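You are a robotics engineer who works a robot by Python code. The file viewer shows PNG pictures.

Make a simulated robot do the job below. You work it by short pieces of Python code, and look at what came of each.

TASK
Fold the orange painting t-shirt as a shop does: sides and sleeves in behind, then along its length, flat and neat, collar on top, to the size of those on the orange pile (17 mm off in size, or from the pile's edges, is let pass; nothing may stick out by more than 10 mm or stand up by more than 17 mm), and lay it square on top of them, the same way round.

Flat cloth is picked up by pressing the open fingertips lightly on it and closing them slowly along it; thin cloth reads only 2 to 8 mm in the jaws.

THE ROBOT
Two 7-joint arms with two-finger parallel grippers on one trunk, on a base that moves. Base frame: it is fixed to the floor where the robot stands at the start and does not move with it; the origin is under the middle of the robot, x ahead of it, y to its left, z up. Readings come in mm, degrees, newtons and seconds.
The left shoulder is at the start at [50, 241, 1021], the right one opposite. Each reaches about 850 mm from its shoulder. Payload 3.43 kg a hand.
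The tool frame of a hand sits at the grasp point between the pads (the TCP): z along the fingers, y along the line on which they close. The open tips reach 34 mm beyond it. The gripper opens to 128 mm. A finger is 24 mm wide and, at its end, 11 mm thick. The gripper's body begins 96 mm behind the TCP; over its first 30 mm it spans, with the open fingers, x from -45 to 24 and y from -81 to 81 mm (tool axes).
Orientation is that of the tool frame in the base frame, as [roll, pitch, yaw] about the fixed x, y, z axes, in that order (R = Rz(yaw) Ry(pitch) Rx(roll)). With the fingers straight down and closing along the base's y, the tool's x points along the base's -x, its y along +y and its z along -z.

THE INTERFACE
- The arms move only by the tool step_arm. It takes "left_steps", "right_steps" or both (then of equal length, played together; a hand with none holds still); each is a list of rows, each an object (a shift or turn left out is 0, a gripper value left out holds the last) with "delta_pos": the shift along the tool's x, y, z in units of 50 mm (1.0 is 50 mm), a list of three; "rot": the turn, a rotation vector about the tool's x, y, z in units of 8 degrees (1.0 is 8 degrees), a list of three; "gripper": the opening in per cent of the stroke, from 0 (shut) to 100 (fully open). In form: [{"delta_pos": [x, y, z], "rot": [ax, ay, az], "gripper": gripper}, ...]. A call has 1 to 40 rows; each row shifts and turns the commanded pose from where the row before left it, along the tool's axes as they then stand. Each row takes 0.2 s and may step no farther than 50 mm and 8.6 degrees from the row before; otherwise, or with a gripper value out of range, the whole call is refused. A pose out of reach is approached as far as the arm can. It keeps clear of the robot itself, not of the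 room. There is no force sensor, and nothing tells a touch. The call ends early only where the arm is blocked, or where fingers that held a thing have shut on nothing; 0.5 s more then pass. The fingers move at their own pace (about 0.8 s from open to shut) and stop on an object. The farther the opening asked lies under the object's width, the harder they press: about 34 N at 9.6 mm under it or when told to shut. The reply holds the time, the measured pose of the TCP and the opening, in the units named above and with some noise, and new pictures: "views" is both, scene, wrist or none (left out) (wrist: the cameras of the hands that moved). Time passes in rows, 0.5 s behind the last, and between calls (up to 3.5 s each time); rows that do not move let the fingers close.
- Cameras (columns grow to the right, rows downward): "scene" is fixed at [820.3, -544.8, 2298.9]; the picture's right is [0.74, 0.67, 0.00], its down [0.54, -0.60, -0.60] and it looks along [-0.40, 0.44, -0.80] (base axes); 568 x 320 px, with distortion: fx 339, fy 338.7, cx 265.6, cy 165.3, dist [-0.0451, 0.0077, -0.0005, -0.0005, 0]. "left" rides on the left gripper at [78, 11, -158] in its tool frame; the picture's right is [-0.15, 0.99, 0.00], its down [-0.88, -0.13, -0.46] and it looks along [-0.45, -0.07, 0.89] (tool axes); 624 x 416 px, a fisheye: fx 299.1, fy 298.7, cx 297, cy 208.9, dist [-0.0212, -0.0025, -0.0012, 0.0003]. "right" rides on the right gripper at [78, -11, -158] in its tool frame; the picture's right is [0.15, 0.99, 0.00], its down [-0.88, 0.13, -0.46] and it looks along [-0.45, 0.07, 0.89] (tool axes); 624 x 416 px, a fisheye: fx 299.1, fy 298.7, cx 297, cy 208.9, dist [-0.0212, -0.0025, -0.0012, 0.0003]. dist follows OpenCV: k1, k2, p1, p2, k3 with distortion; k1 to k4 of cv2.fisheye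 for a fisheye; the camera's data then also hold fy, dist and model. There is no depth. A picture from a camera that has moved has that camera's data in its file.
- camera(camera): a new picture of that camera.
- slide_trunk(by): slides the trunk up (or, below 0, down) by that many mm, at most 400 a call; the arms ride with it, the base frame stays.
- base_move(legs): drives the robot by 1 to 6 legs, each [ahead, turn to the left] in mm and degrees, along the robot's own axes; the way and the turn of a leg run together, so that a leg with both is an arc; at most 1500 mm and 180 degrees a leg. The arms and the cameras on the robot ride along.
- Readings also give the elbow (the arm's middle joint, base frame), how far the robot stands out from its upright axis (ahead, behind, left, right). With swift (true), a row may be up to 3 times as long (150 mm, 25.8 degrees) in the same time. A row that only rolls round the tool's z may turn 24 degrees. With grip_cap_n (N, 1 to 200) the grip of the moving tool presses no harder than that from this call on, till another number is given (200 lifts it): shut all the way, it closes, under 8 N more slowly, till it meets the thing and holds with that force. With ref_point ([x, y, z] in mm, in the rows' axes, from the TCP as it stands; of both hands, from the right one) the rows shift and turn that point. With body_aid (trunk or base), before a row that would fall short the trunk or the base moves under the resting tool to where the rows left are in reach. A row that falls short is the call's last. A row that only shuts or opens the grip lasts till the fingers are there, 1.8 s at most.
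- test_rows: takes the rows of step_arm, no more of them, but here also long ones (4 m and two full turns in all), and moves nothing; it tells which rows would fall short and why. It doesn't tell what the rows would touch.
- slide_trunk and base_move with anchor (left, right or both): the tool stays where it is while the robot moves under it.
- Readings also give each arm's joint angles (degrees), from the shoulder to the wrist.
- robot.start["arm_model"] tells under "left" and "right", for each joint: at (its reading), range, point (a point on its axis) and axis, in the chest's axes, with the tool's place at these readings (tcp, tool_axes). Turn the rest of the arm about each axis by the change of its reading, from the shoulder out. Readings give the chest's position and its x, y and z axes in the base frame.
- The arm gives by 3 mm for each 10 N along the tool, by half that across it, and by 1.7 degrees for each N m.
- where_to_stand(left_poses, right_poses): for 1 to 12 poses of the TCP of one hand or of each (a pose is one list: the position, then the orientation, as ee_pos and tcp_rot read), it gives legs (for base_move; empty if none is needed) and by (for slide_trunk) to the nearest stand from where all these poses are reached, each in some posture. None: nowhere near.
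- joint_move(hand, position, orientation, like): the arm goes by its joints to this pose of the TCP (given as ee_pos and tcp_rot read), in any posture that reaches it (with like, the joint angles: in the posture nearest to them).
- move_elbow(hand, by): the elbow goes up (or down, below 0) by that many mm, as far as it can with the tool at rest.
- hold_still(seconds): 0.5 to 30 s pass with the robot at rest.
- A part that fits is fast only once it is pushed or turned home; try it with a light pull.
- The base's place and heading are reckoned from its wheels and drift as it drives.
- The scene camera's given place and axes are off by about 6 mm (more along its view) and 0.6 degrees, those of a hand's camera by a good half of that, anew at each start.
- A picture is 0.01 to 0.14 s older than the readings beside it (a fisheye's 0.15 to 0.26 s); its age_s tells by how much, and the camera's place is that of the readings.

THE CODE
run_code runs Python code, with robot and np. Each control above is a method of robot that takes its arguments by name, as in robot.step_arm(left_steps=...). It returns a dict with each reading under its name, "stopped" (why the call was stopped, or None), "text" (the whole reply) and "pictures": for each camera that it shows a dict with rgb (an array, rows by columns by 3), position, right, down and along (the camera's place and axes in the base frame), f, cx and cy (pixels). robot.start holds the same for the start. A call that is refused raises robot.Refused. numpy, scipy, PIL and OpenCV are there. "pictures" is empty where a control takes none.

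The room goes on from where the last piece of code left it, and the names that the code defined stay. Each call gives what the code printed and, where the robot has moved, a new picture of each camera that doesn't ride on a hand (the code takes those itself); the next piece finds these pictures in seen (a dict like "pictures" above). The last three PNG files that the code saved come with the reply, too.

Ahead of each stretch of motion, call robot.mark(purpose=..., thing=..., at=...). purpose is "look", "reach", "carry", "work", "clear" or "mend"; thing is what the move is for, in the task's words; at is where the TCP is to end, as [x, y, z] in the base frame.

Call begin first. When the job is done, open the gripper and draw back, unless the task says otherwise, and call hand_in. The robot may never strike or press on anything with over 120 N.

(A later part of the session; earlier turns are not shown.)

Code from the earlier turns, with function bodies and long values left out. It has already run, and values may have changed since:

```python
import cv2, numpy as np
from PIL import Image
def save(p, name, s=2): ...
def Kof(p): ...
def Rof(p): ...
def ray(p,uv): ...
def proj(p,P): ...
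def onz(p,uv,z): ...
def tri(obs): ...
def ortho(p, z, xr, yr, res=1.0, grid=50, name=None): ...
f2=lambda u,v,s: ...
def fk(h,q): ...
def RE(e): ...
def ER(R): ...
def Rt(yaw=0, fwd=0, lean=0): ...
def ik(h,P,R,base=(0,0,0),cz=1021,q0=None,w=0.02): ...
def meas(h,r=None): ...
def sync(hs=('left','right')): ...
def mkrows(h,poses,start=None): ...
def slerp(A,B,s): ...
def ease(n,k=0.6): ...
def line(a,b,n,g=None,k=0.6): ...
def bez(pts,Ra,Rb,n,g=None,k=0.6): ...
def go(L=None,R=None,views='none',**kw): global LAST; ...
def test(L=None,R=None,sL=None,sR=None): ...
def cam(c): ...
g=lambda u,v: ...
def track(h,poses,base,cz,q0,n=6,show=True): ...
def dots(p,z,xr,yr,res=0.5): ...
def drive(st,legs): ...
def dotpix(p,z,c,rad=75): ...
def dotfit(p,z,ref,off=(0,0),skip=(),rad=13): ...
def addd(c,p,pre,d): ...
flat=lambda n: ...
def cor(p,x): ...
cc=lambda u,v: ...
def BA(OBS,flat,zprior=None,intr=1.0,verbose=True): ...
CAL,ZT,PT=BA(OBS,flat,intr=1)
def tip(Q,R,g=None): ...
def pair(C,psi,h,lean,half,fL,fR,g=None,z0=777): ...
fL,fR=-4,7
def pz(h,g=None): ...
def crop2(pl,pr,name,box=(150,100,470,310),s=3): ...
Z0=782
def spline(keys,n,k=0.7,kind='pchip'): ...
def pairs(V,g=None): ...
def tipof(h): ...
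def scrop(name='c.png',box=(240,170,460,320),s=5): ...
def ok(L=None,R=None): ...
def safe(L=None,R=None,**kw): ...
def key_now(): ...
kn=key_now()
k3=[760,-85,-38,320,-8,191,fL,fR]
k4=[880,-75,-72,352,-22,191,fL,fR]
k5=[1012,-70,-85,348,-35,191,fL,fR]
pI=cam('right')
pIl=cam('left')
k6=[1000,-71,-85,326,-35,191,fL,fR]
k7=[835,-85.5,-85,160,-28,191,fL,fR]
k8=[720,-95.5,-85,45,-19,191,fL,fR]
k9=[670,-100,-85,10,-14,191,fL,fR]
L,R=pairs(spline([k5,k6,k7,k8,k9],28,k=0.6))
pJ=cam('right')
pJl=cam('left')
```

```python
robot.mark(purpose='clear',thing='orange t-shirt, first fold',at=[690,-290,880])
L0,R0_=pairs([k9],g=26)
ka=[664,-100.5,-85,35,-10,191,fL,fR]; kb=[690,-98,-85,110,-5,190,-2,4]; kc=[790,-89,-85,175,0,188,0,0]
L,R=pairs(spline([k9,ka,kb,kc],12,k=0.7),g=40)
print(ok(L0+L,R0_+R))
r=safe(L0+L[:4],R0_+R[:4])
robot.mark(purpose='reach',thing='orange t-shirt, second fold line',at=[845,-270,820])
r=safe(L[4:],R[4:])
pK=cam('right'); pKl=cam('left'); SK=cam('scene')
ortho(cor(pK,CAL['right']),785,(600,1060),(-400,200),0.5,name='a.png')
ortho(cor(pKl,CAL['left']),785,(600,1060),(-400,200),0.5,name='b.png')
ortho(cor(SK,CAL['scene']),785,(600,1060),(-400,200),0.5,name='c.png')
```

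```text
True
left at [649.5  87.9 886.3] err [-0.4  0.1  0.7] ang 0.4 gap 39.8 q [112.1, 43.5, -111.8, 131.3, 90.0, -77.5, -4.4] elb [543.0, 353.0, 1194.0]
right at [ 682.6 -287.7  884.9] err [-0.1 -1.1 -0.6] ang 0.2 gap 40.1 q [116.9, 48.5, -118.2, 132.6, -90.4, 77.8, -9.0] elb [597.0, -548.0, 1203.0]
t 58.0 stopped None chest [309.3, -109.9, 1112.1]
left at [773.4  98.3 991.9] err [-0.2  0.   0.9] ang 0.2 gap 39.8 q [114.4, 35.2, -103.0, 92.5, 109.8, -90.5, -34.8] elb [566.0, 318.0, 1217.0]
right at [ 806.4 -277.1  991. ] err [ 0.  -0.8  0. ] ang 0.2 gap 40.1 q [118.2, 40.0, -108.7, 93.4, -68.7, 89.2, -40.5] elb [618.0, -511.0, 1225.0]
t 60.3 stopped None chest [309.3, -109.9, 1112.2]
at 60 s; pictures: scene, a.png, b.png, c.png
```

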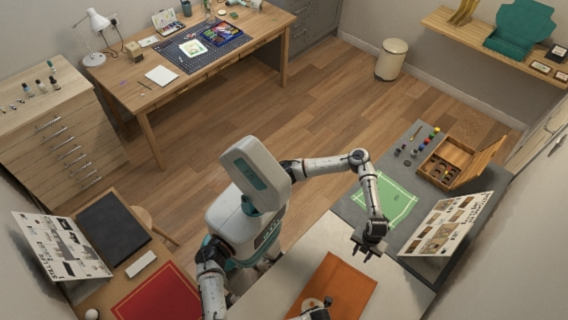

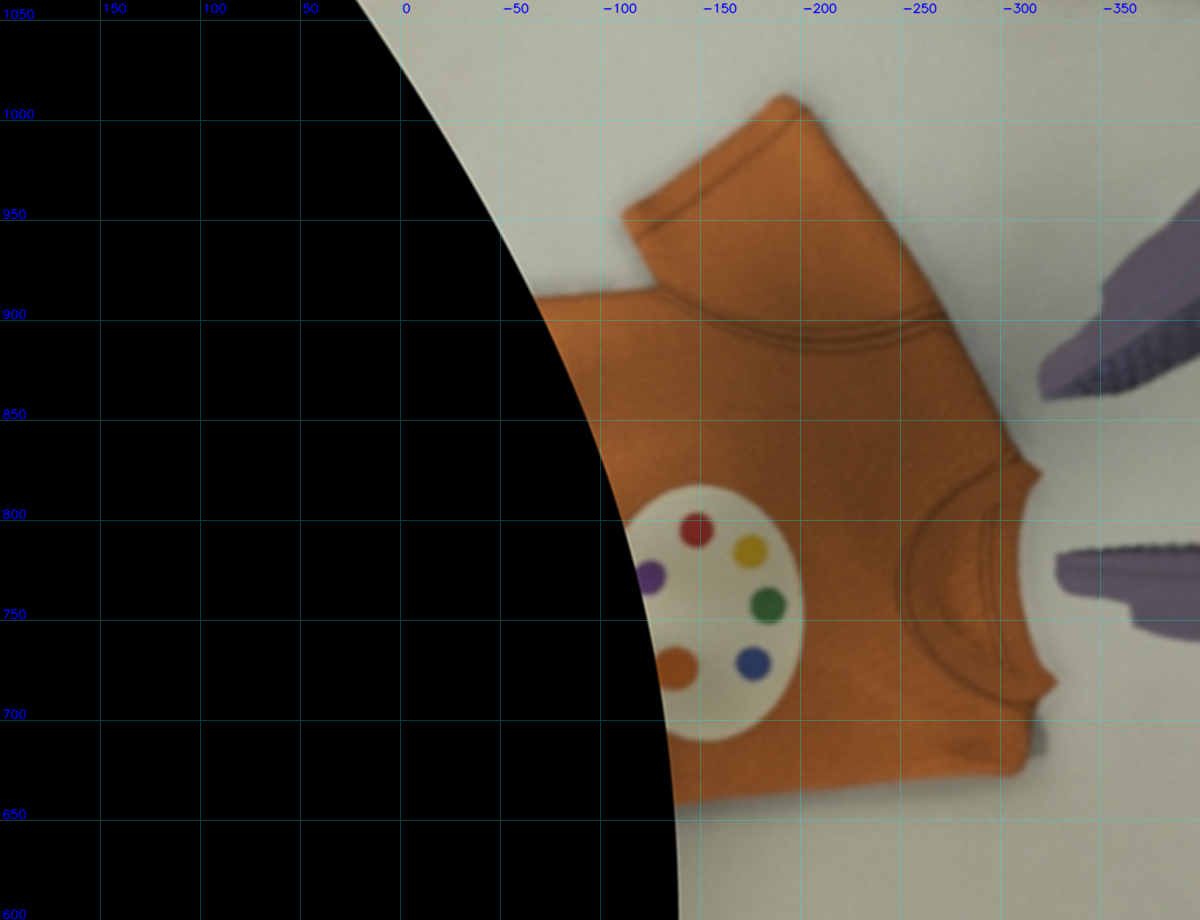

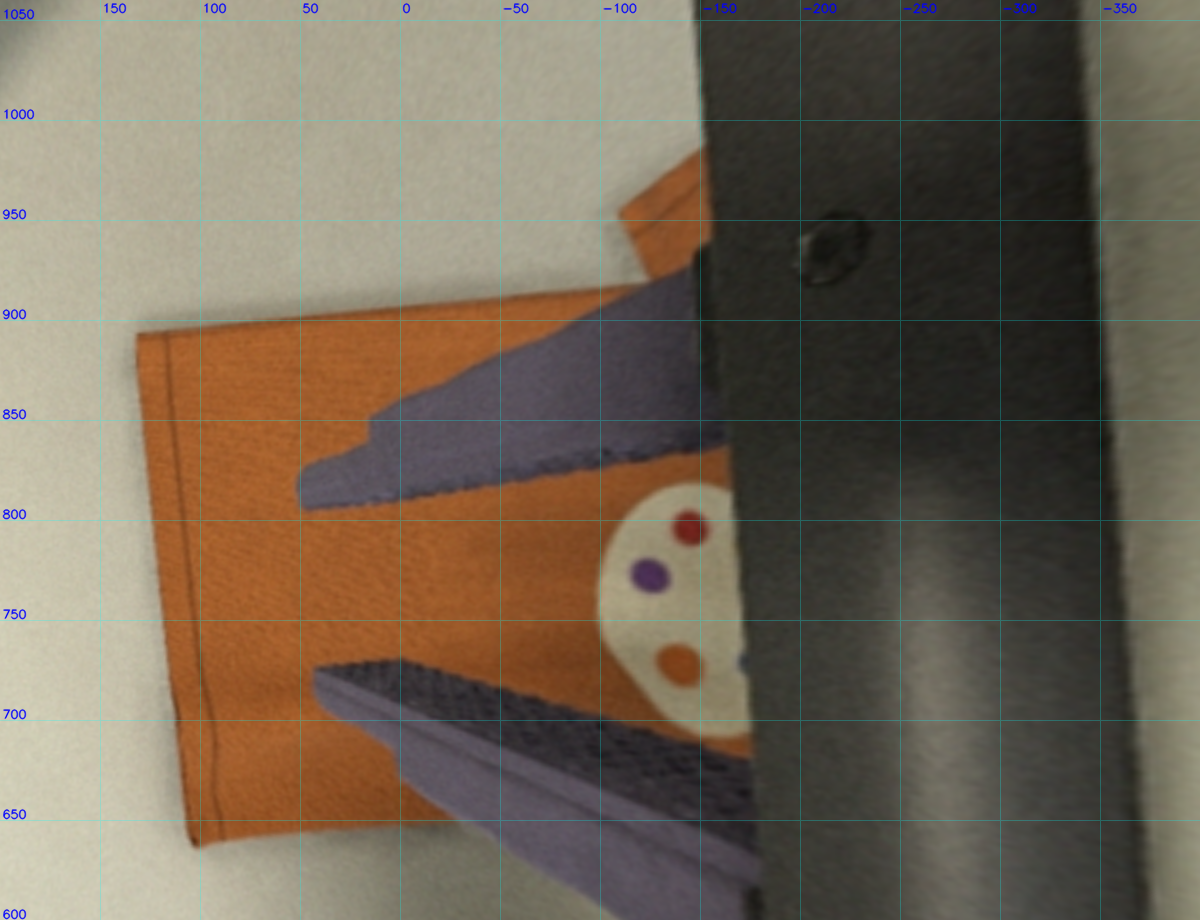

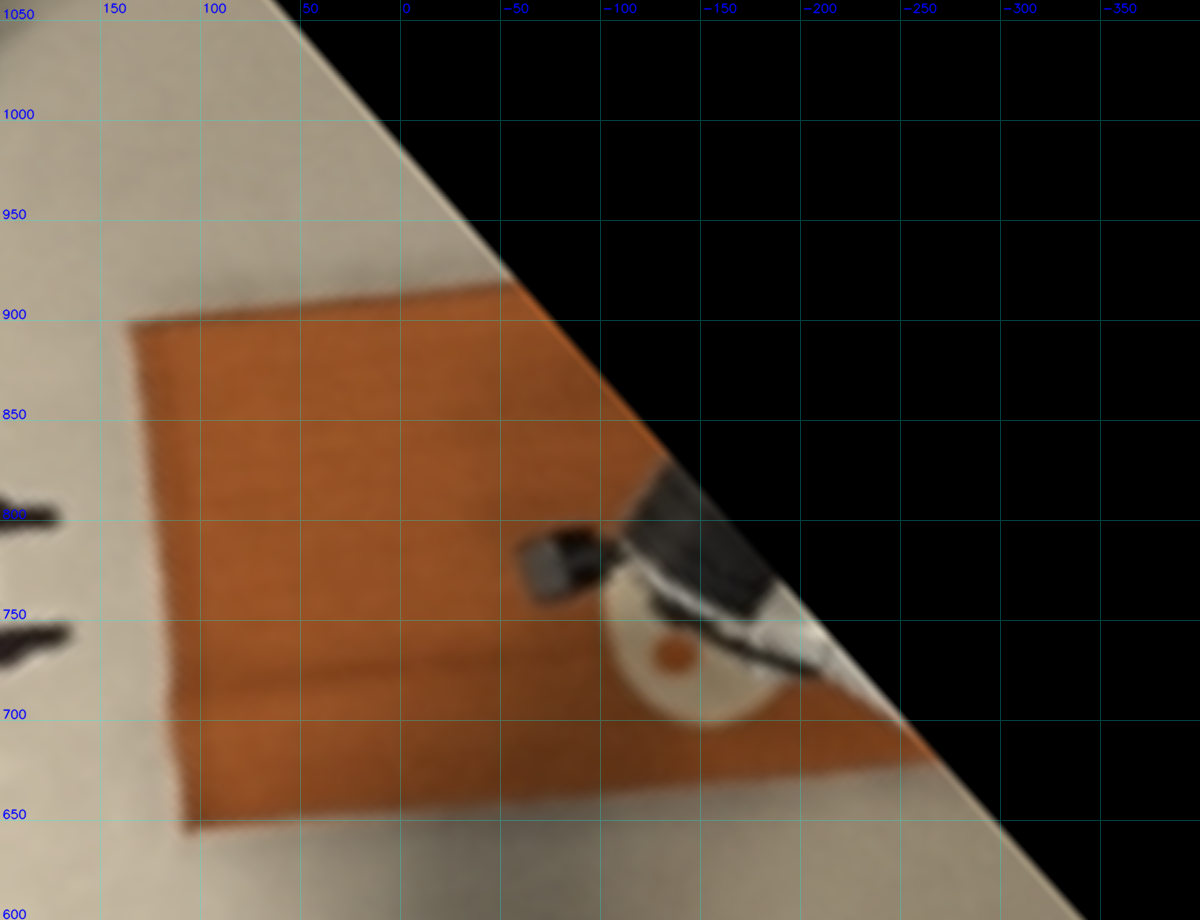

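```python
PSI=-85.0
E1=np.array([np.cos(np.radians(PSI)),np.sin(np.radians(PSI))]); E2=np.array([-E1[1],E1[0]])
def uv2(u,v): return E1*u+E2*v
def K(v,h,lean,uL=-32.5,uR=346,ex=0):
    c=uv2((uL+uR)/2,v); return [c[0],c[1],PSI,h,lean,(uR-uL)/2+ex,0,0]
def orthoF(p,z,ur,vr,res=0.5,psi=None,grid=50,name=None):
    # picture: right = +u (hem to collar), up = +v
    psi=PSI if psi is None else psi
    e1=np.array([np.cos(np.radians(psi)),np.sin(np.radians(psi))]); e2=np.array([-e1[1],e1[0]])
    U,V=np.meshgrid(np.arange(ur[0],ur[1],res),np.arange(vr[1],vr[0],-res))
    XY=U[...,None]*e1+V[...,None]*e2
    uv=proj(p,np.c_[XY.reshape(-1,2),np.full(U.size,z)]).astype(np.float32)
    im=np.ascontiguousarray(cv2.remap(p['rgb'],uv[:,0].reshape(U.shape),uv[:,1].reshape(U.shape),cv2.INTER_CUBIC))
    if grid:
        ov=im.copy(); vs=range(int(np.ceil(vr[0]/grid)*grid),int(vr[1]),grid); us=range(int(np.ceil(ur[0]/grid)*grid),int(ur[1]),grid)
        for v in vs: r_=int(round((vr[1]-v)/res)); cv2.line(ov,(0,r_),(im.shape[1],r_),(0,255,255),1)
        for u in us: c=int(round((u-ur[0])/res)); cv2.line(ov,(c,0),(c,im.shape[0]),(0,255,255),1)
        im=cv2.addWeighted(im,0.75,ov,0.25,0)
        for v in vs: cv2.putText(im,str(v),(2,int((vr[1]-v)/res)-2),0,0.4,(0,0,255),1,cv2.LINE_AA)
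        for u in us: cv2.putText(im,str(u),(int((u-ur[0])/res)+2,12),0,0.4,(0,0,255),1,cv2.LINE_AA)
    if name: Image.fromarray(im).save(name)
    return im
kd=K(821,0.5-2.3,0)
L,R=pairs(spline([kc,K(817,70,0),K(821,12,0),kd],10,k=0.95),g=40)
print([round(p[0][2],1) for p in L])
r=safe(L,R)
pL=cam('right'); pLl=cam('left')
A=orthoF(cor(pLl,CAL['left']),784,(-90,90),(620,1010),0.5); B=orthoF(cor(pL,CAL['right']),784,(200,420),(620,1010),0.5)
Image.fromarray(np.hstack([A,B])).save('a.png')
```

```text
[np.float64(986.3), np.float64(974.2), np.float64(955.5), np.float64(931.8), np.float64(905.2), np.float64(878.1), np.float64(853.0), np.float64(832.7), np.float64(819.4), np.float64(814.2)]
left at [814.8 103.8 816.7] err [-0.2 -0.1  2.5] ang 0.3 gap 39.8 q [97.2, 30.2, -112.0, 83.8, 98.5, -72.2, -38.9] elb [601.0, 298.0, 1139.0]
right at [ 848.8 -274.5  817. ] err [ 0.8 -1.4  2.8] ang 0.1 gap 40.1 q [100.3, 34.3, -116.9, 84.4, -78.8, 70.3, -44.1] elb [656.0, -482.0, 1151.0]
t 62.6 stopped None chest [308.6, -110.0, 1112.1]
at 63 s; pictures: scene, a.png
```

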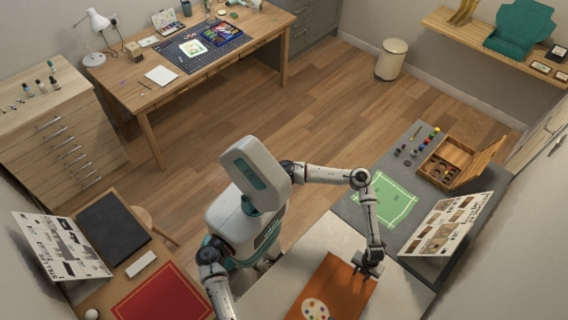

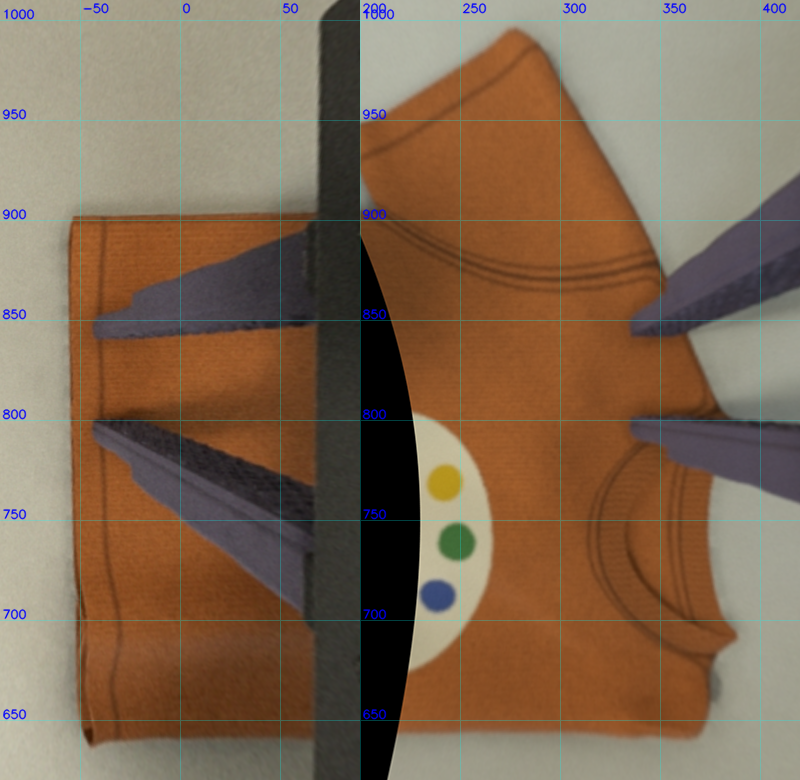

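```python
robot.mark(purpose='work',thing='orange t-shirt: second side and sleeve in behind',at=[838,-274,826])
L=[];R=[]
for g,v in zip([35.5,31,26.5,22,17.5,13,8.5,4,0,0],[819.5,817.3,815,812.8,810.5,808.3,806,804.3,803.3,803]):
    a,b=pairs([K(v,-1.8,0)],g=g); L+=a; R+=b
r=safe(L,R)
pM=cam('right'); pMl=cam('left'); crop2(pMl,pM,'a.png',box=(100,20,560,300),s=2)
```

```text
left at [797.6 101.9 816.8] err [ 0.5 -0.5  2.6] ang 0.7 gap 3.7 q [97.9, 32.4, -112.3, 89.3, 96.9, -71.6, -35.4] elb [595.0, 308.0, 1142.0]
right at [ 831.5 -274.9  817.2] err [ 1.4 -0.2  3. ] ang 0.4 gap 3.7 q [101.3, 36.4, -117.4, 89.8, -80.4, 69.6, -40.9] elb [650.0, -492.9, 1154.0]
t 64.8 stopped None chest [308.8, -109.9, 1111.9]
at 65 s; pictures: scene, a.png
```

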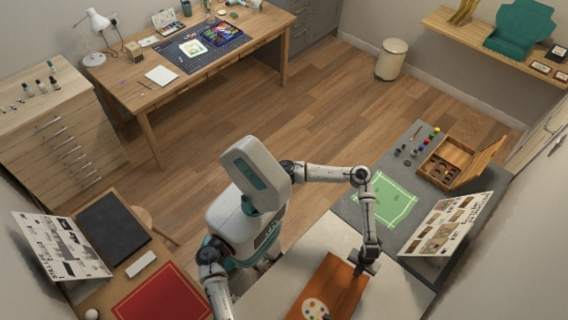

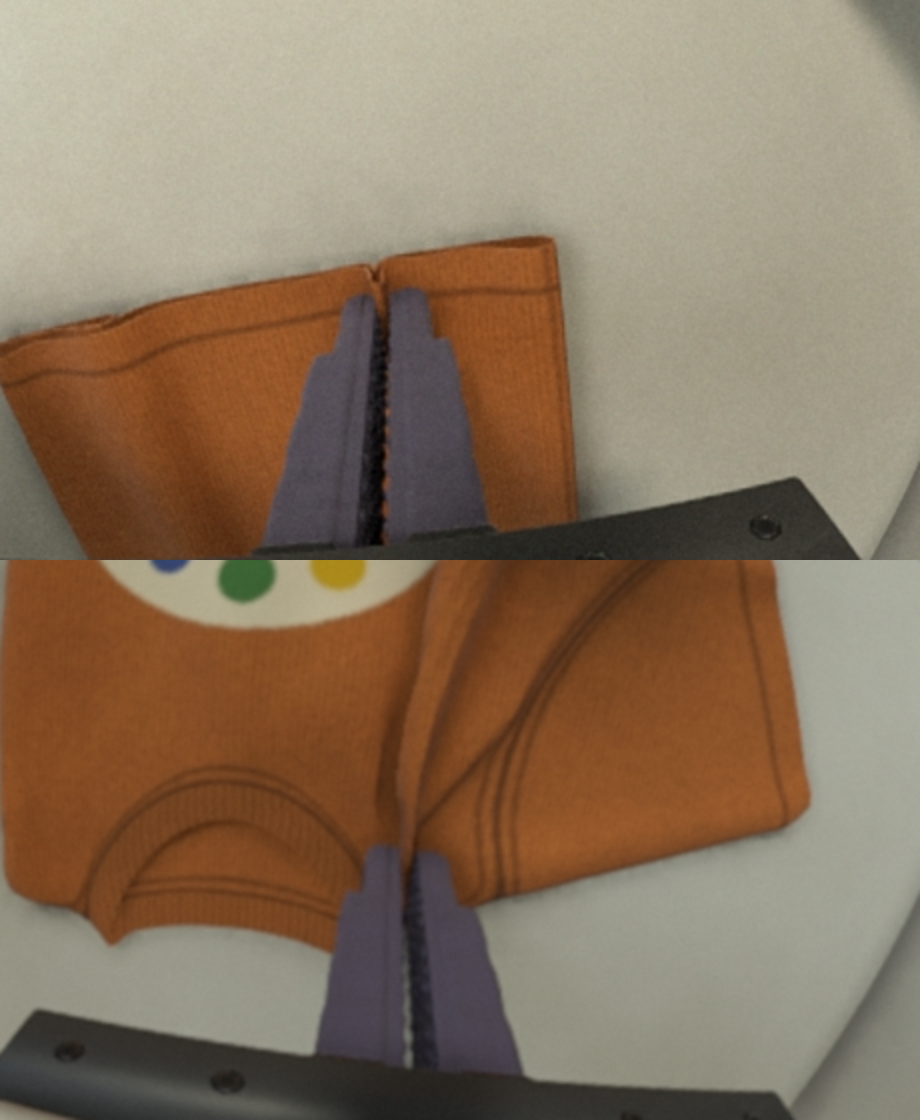

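```python
up=[K(803,-1.8,0),K(793,20,0,ex=.5),K(762,60,2,ex=.7),K(722,102,4,ex=.7),K(688,133,6,ex=.7),K(660,155,8,ex=.7)]
L,R=pairs(spline(up,14,k=0.7))
r=safe(L,R)
pN=cam('right'); pNl=cam('left'); save(pNl,'a.png'); save(pN,'b.png'); _=scrop()
```

```text
left at [658.1  91.2 971.1] err [-1.2  0.2  0.4] ang 0.4 gap 3.7 q [116.7, 43.6, -104.0, 114.2, 116.4, -89.6, -22.5] elb [535.0, 352.0, 1215.0]
right at [ 692.9 -288.4  970.4] err [ 0.5 -1.  -0.3] ang 0.1 gap 3.7 q [121.3, 49.3, -110.1, 114.7, -63.1, 89.8, -29.2] elb [587.0, -551.0, 1219.0]
t 67.9 stopped None chest [309.3, -110.0, 1112.8]
at 68 s; pictures: scene, a.png, b.png, c.png
```

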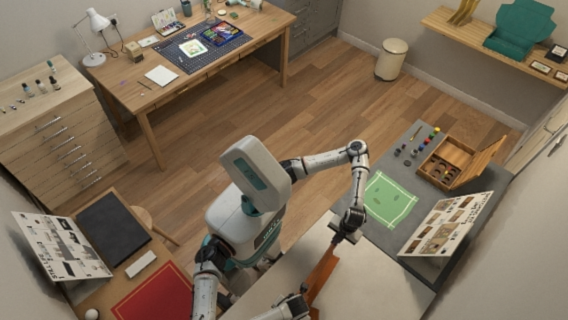

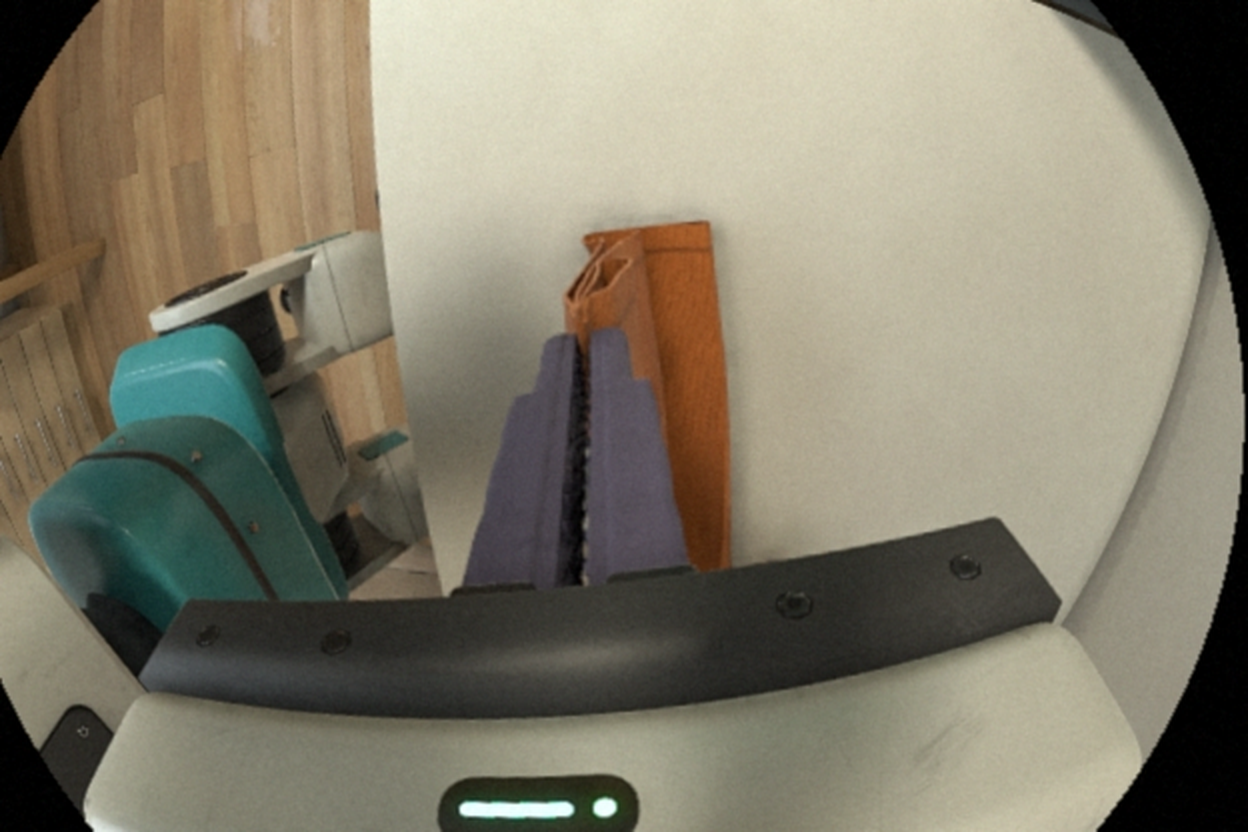

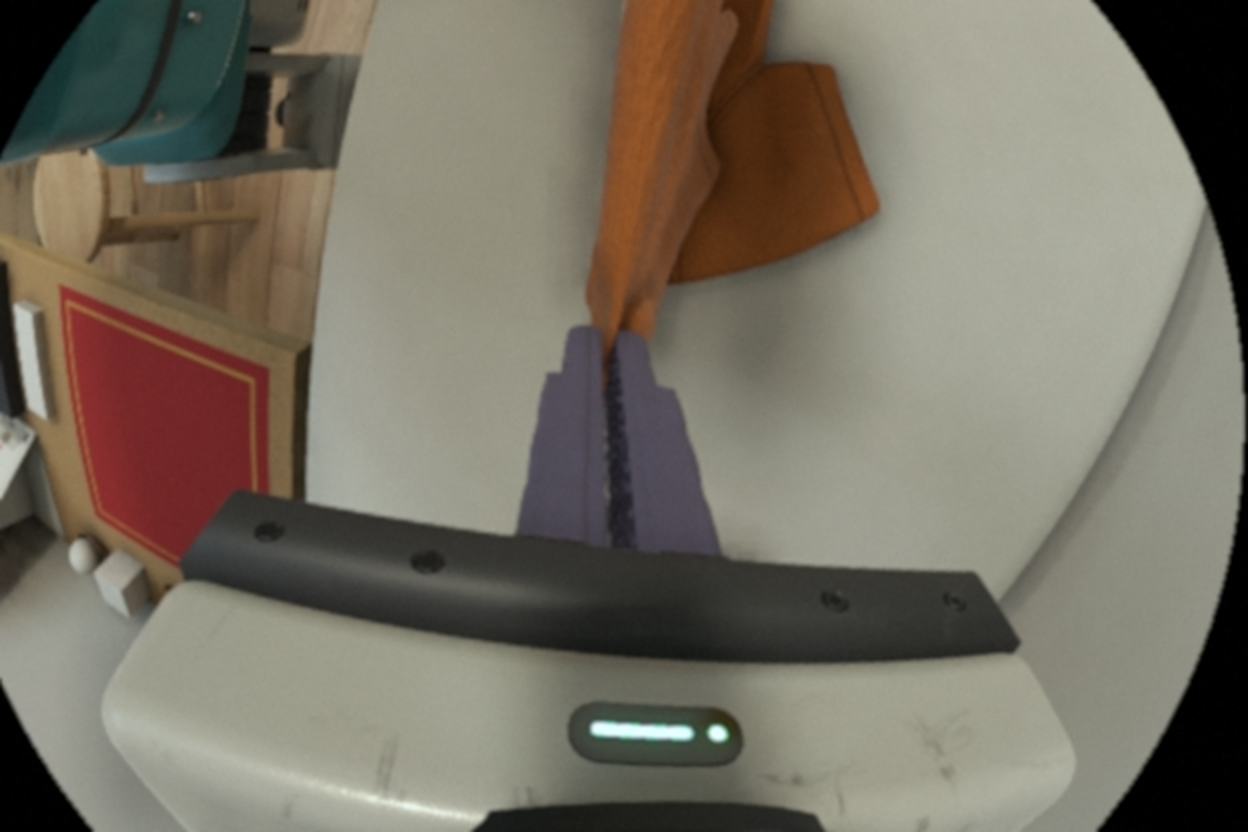

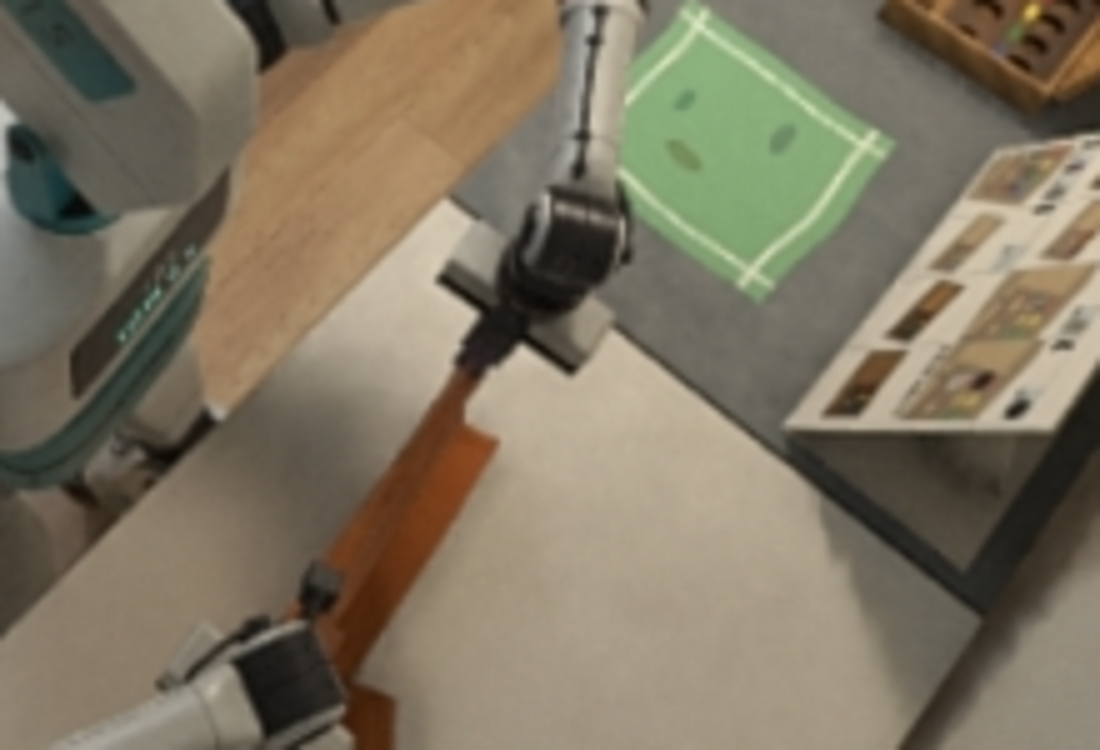

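```python
pN=cam('right'); pNl=cam('left')
Image.fromarray(pN['rgb']).crop((270,0,460,190)).resize((1140,1140),Image.BICUBIC).point(lambda v:min(255,int(v*1.5))).save('a.png')
Image.fromarray(pNl['rgb']).crop((260,95,380,215)).resize((960,960),Image.BICUBIC).save('b.png')
A=orthoF(cor(pNl,CAL['left']),784,(-90,120),(600,850),0.4); B=orthoF(cor(pN,CAL['right']),784,(140,420),(600,850),0.4)
Image.fromarray(np.hstack([A,B])).point(lambda v:min(255,int(v*1.3))).save('c.png')
q=cor(pN,CAL['right'])
for z in [785,795,810,830]:
    X=onz(q,[f2(719,167,2),f2(738,18,2)],z); print(z,[(round(x[:2]@E1),round(x[:2]@E2)) for x in X])
```

```text
785 [(279, 696), (189, 692)]
795 [(279, 695), (191, 691)]
810 [(278, 694), (194, 690)]
830 [(278, 693), (199, 690)]
at 68 s; pictures: a.png, b.png, c.png
```

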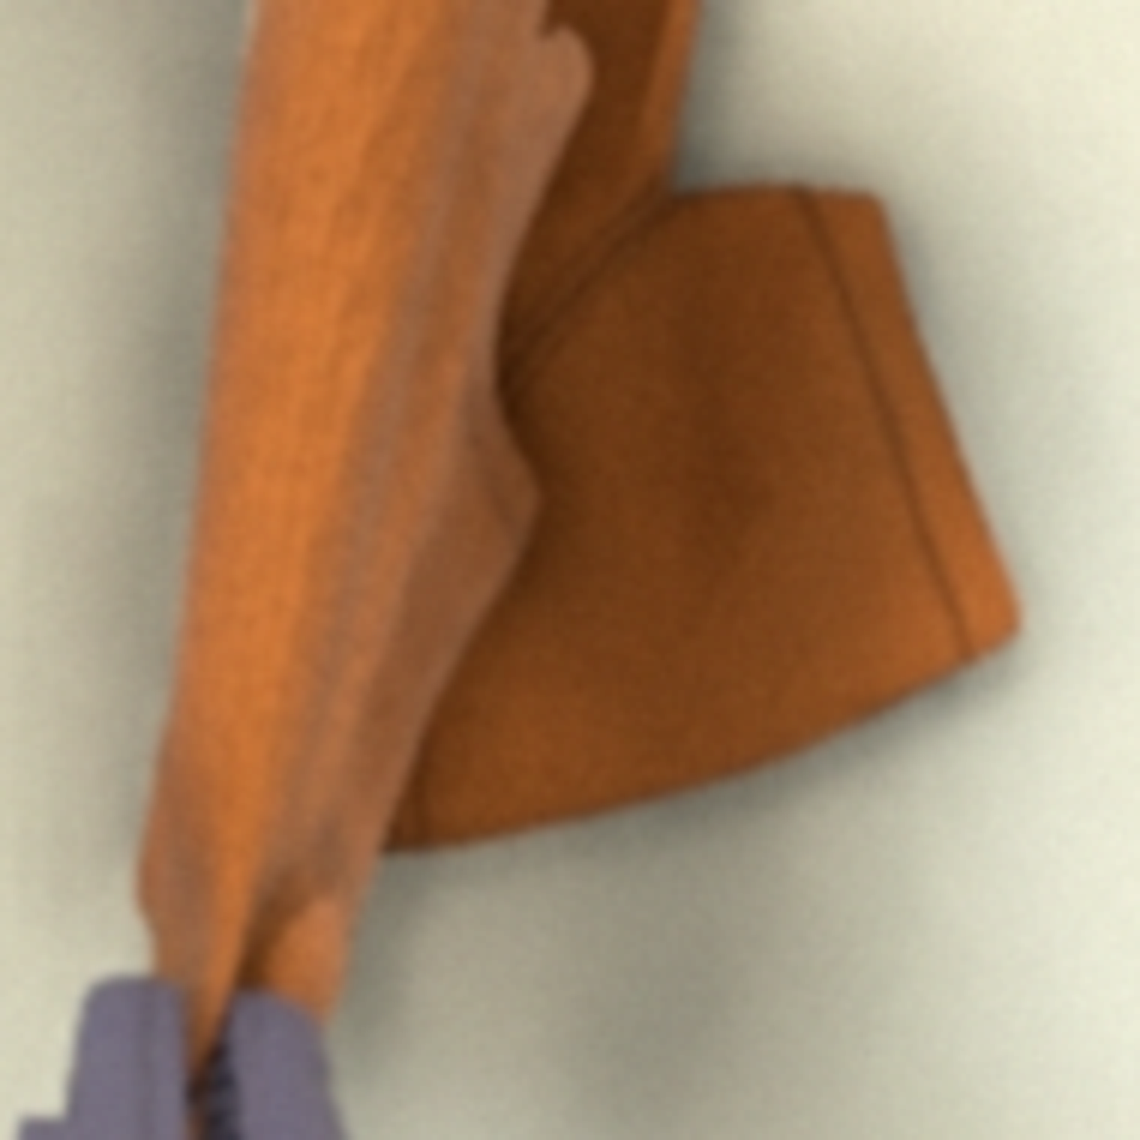

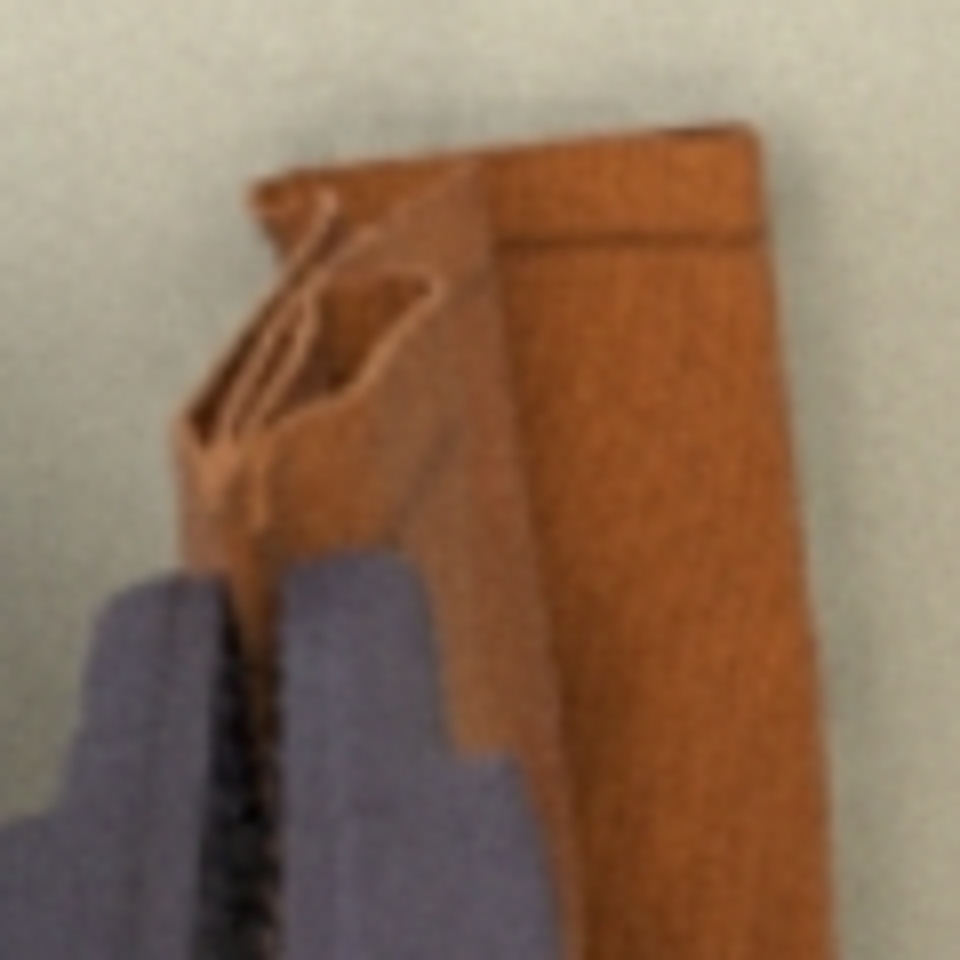

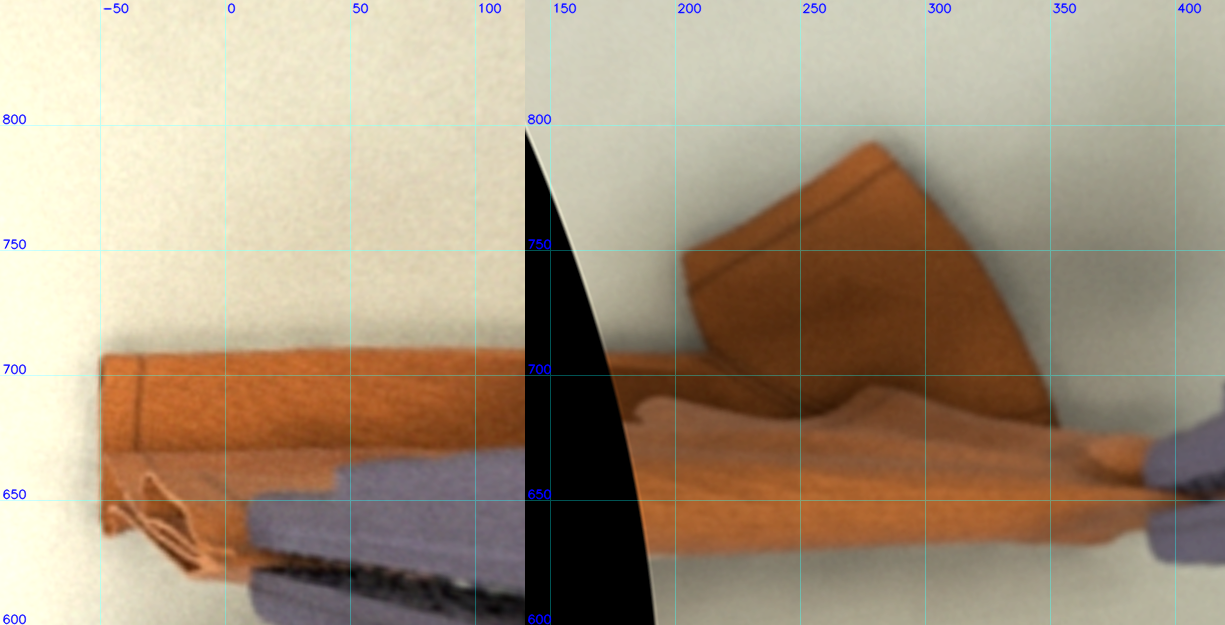

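```python
ktop=K(646,172,12,ex=1.0)
L,R=pairs(spline([up[-1],ktop],4,k=0.7))
r=safe(L,R)
pO=cam('right'); pOl=cam('left')
Image.fromarray(pO['rgb']).crop((260,0,470,190)).resize((1050,950),Image.BICUBIC).point(lambda v:min(255,int(v*1.5))).save('a.png')
Image.fromarray(pOl['rgb']).crop((260,95,400,215)).resize((980,840),Image.BICUBIC).save('b.png')
A=orthoF(cor(pOl,CAL['left']),784,(-90,120),(600,850),0.4); B=orthoF(cor(pO,CAL['right']),784,(140,420),(600,850),0.4)
Image.fromarray(np.hstack([A,B])).point(lambda v:min(255,int(v*1.3))).save('c.png')
```

```text
left at [647.3  91.3 988.2] err [-0.4  1.   0.9] ang 0.5 gap 3.7 q [117.3, 43.3, -102.6, 112.2, 121.3, -93.3, -23.2] elb [535.0, 351.0, 1219.0]
right at [ 681.2 -289.4  986.9] err [ 0.4 -0.6 -0.4] ang 0.1 gap 3.7 q [122.0, 48.7, -108.9, 112.8, -58.4, 93.7, -29.8] elb [587.0, -549.0, 1223.0]
t 69.6 stopped None chest [309.4, -109.9, 1112.7]
at 70 s; pictures: scene, a.png, b.png, c.png
```

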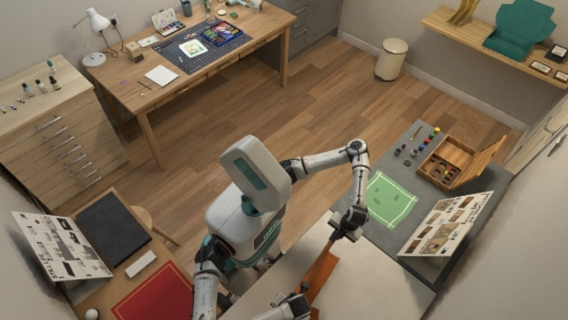

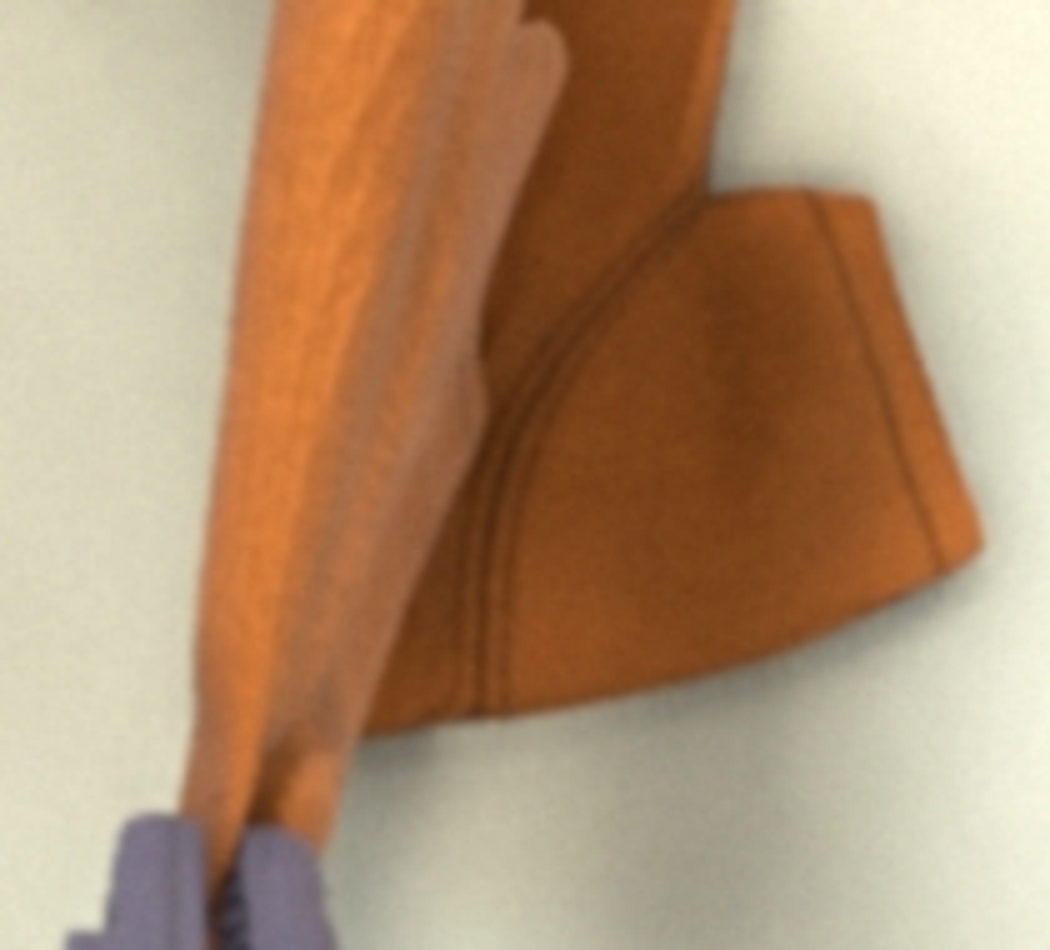

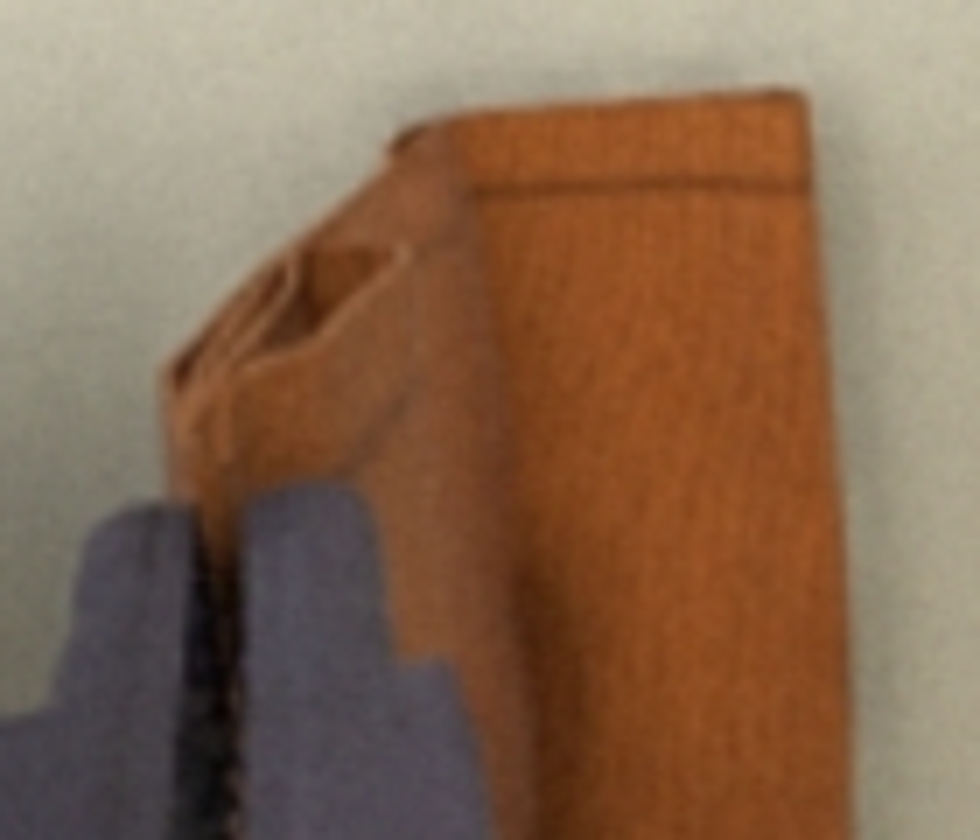

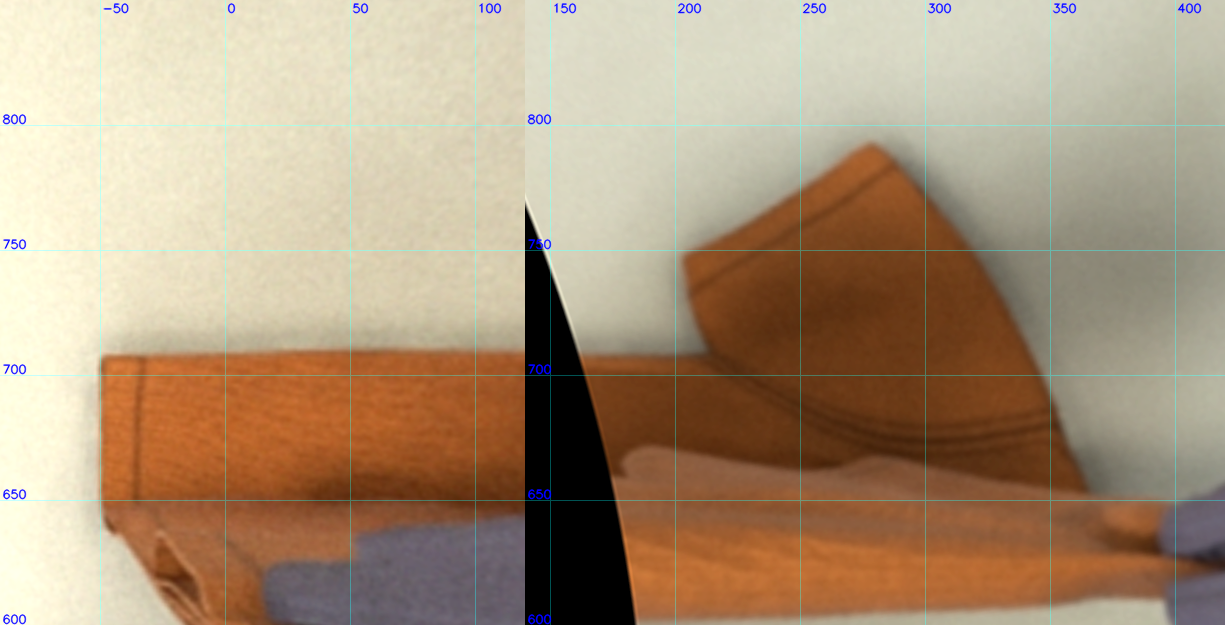

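```python
dn=[ktop,K(662,161,14,ex=1),K(690,131,18,ex=1),K(720,97,22,ex=1),K(742,72,24,ex=1)]
dn2=[dn[-1],K(765,47,24,ex=1),K(787,25,22,ex=1),K(806,10,20,ex=1)]
L,R=pairs(spline(dn,10,k=0.5)); L2,R2=pairs(spline(dn2,8,k=0.6))
if ok(L+L2,R+R2): r=go(L=L,R=R)
pP=cam('right'); pPl=cam('left')
Image.fromarray(pP['rgb']).crop((160,0,470,220)).resize((1240,880),Image.BICUBIC).point(lambda v:min(255,int(v*1.3))).save('a.png')
Image.fromarray(pPl['rgb']).crop((200,95,400,215)).resize((1200,720),Image.BICUBIC).save('b.png')
```

```text
left at [749.8  99.7 885.9] err [-0.2  0.5  0.8] ang 0.3 gap 3.7 q [99.5, 27.6, -107.8, 75.4, 118.6, -96.3, -45.3] elb [607.0, 285.0, 1153.0]
right at [ 783.3 -280.5  884.5] err [ 0.1 -0.7 -0.6] ang 0.4 gap 3.7 q [102.8, 31.5, -113.6, 76.6, -59.9, 94.9, -50.3] elb [660.0, -469.0, 1165.0]
t 73.0 stopped None chest [309.3, -110.0, 1112.0]
at 73 s; pictures: scene, a.png, b.png
```

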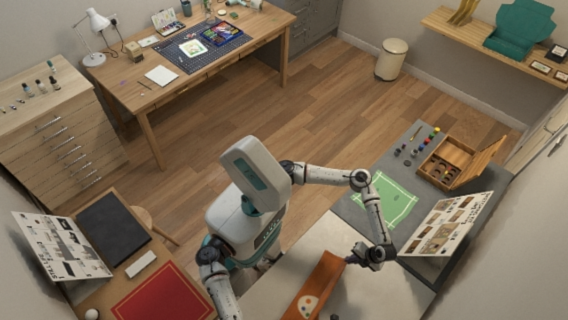

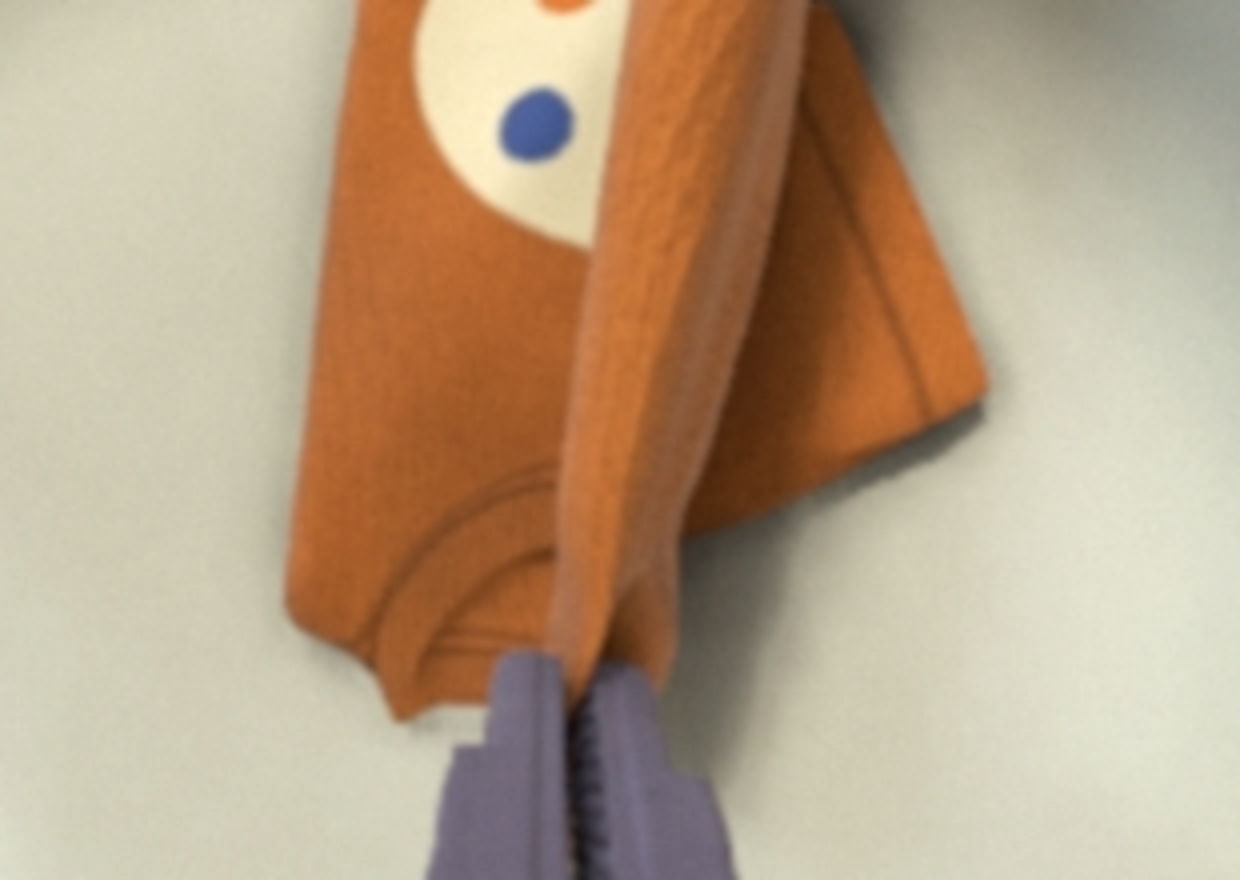

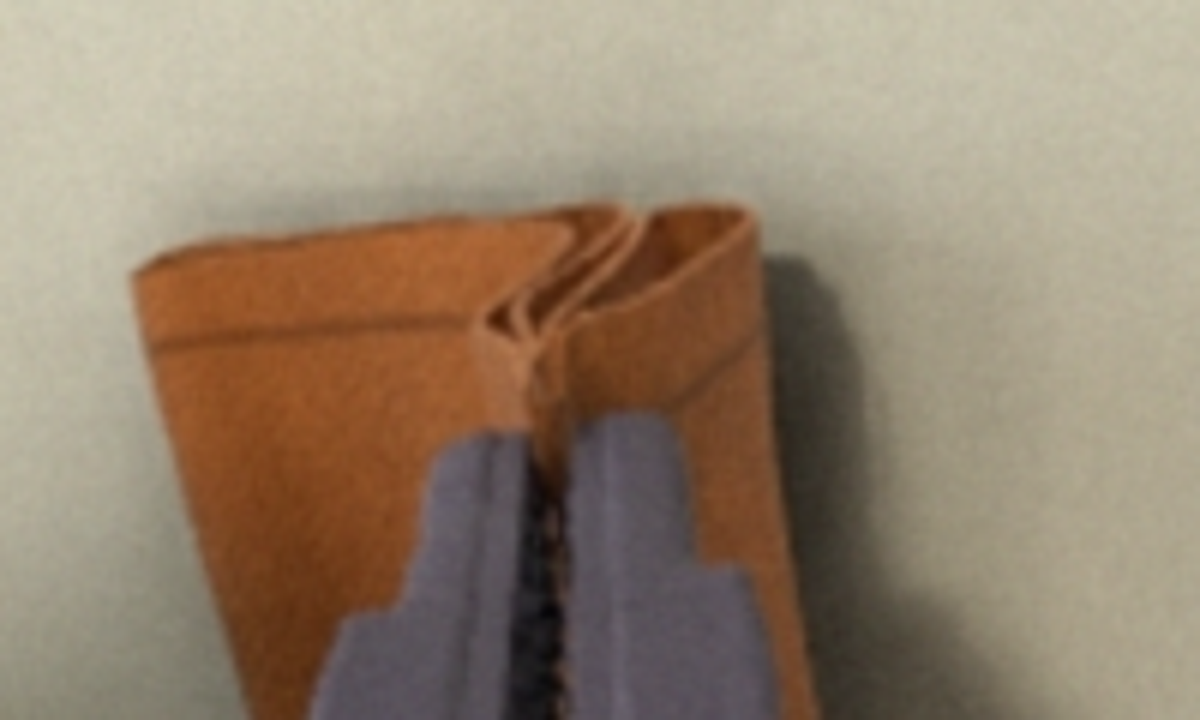

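```python
def profile(p,u,vr=(620,860),hr=(-15,110),res=0.25,name=None):
    V,H=np.meshgrid(np.arange(vr[0],vr[1],res),np.arange(hr[1],hr[0],-res))
    XY=u*E1+V[...,None]*E2
    uv=proj(p,np.c_[XY.reshape(-1,2),H.ravel()+Z0]).astype(np.float32)
    im=np.ascontiguousarray(cv2.remap(p['rgb'],uv[:,0].reshape(V.shape),uv[:,1].reshape(V.shape),cv2.INTER_CUBIC))
    for v in range(int(np.ceil(vr[0]/20)*20),vr[1],20):
        c=int((v-vr[0])/res); cv2.line(im,(c,im.shape[0]-25),(c,im.shape[0]),(0,0,255),1); cv2.putText(im,str(v),(c+2,im.shape[0]-4),0,0.4,(0,0,255),1,cv2.LINE_AA)
    for h in range(0,hr[1],20):
        r_=int((hr[1]-h)/res); cv2.line(im,(0,r_),(im.shape[1] if h==0 else 25,r_),(0,0,255),1); cv2.putText(im,str(h),(2,r_-2),0,0.4,(0,0,255),1,cv2.LINE_AA)
    if name: Image.fromarray(im).save(name)
    return im
_=profile(cor(pPl,CAL['left']),-52,hr=(-30,120),name='a.png')
```

```text
at 73 s; pictures: a.png
```

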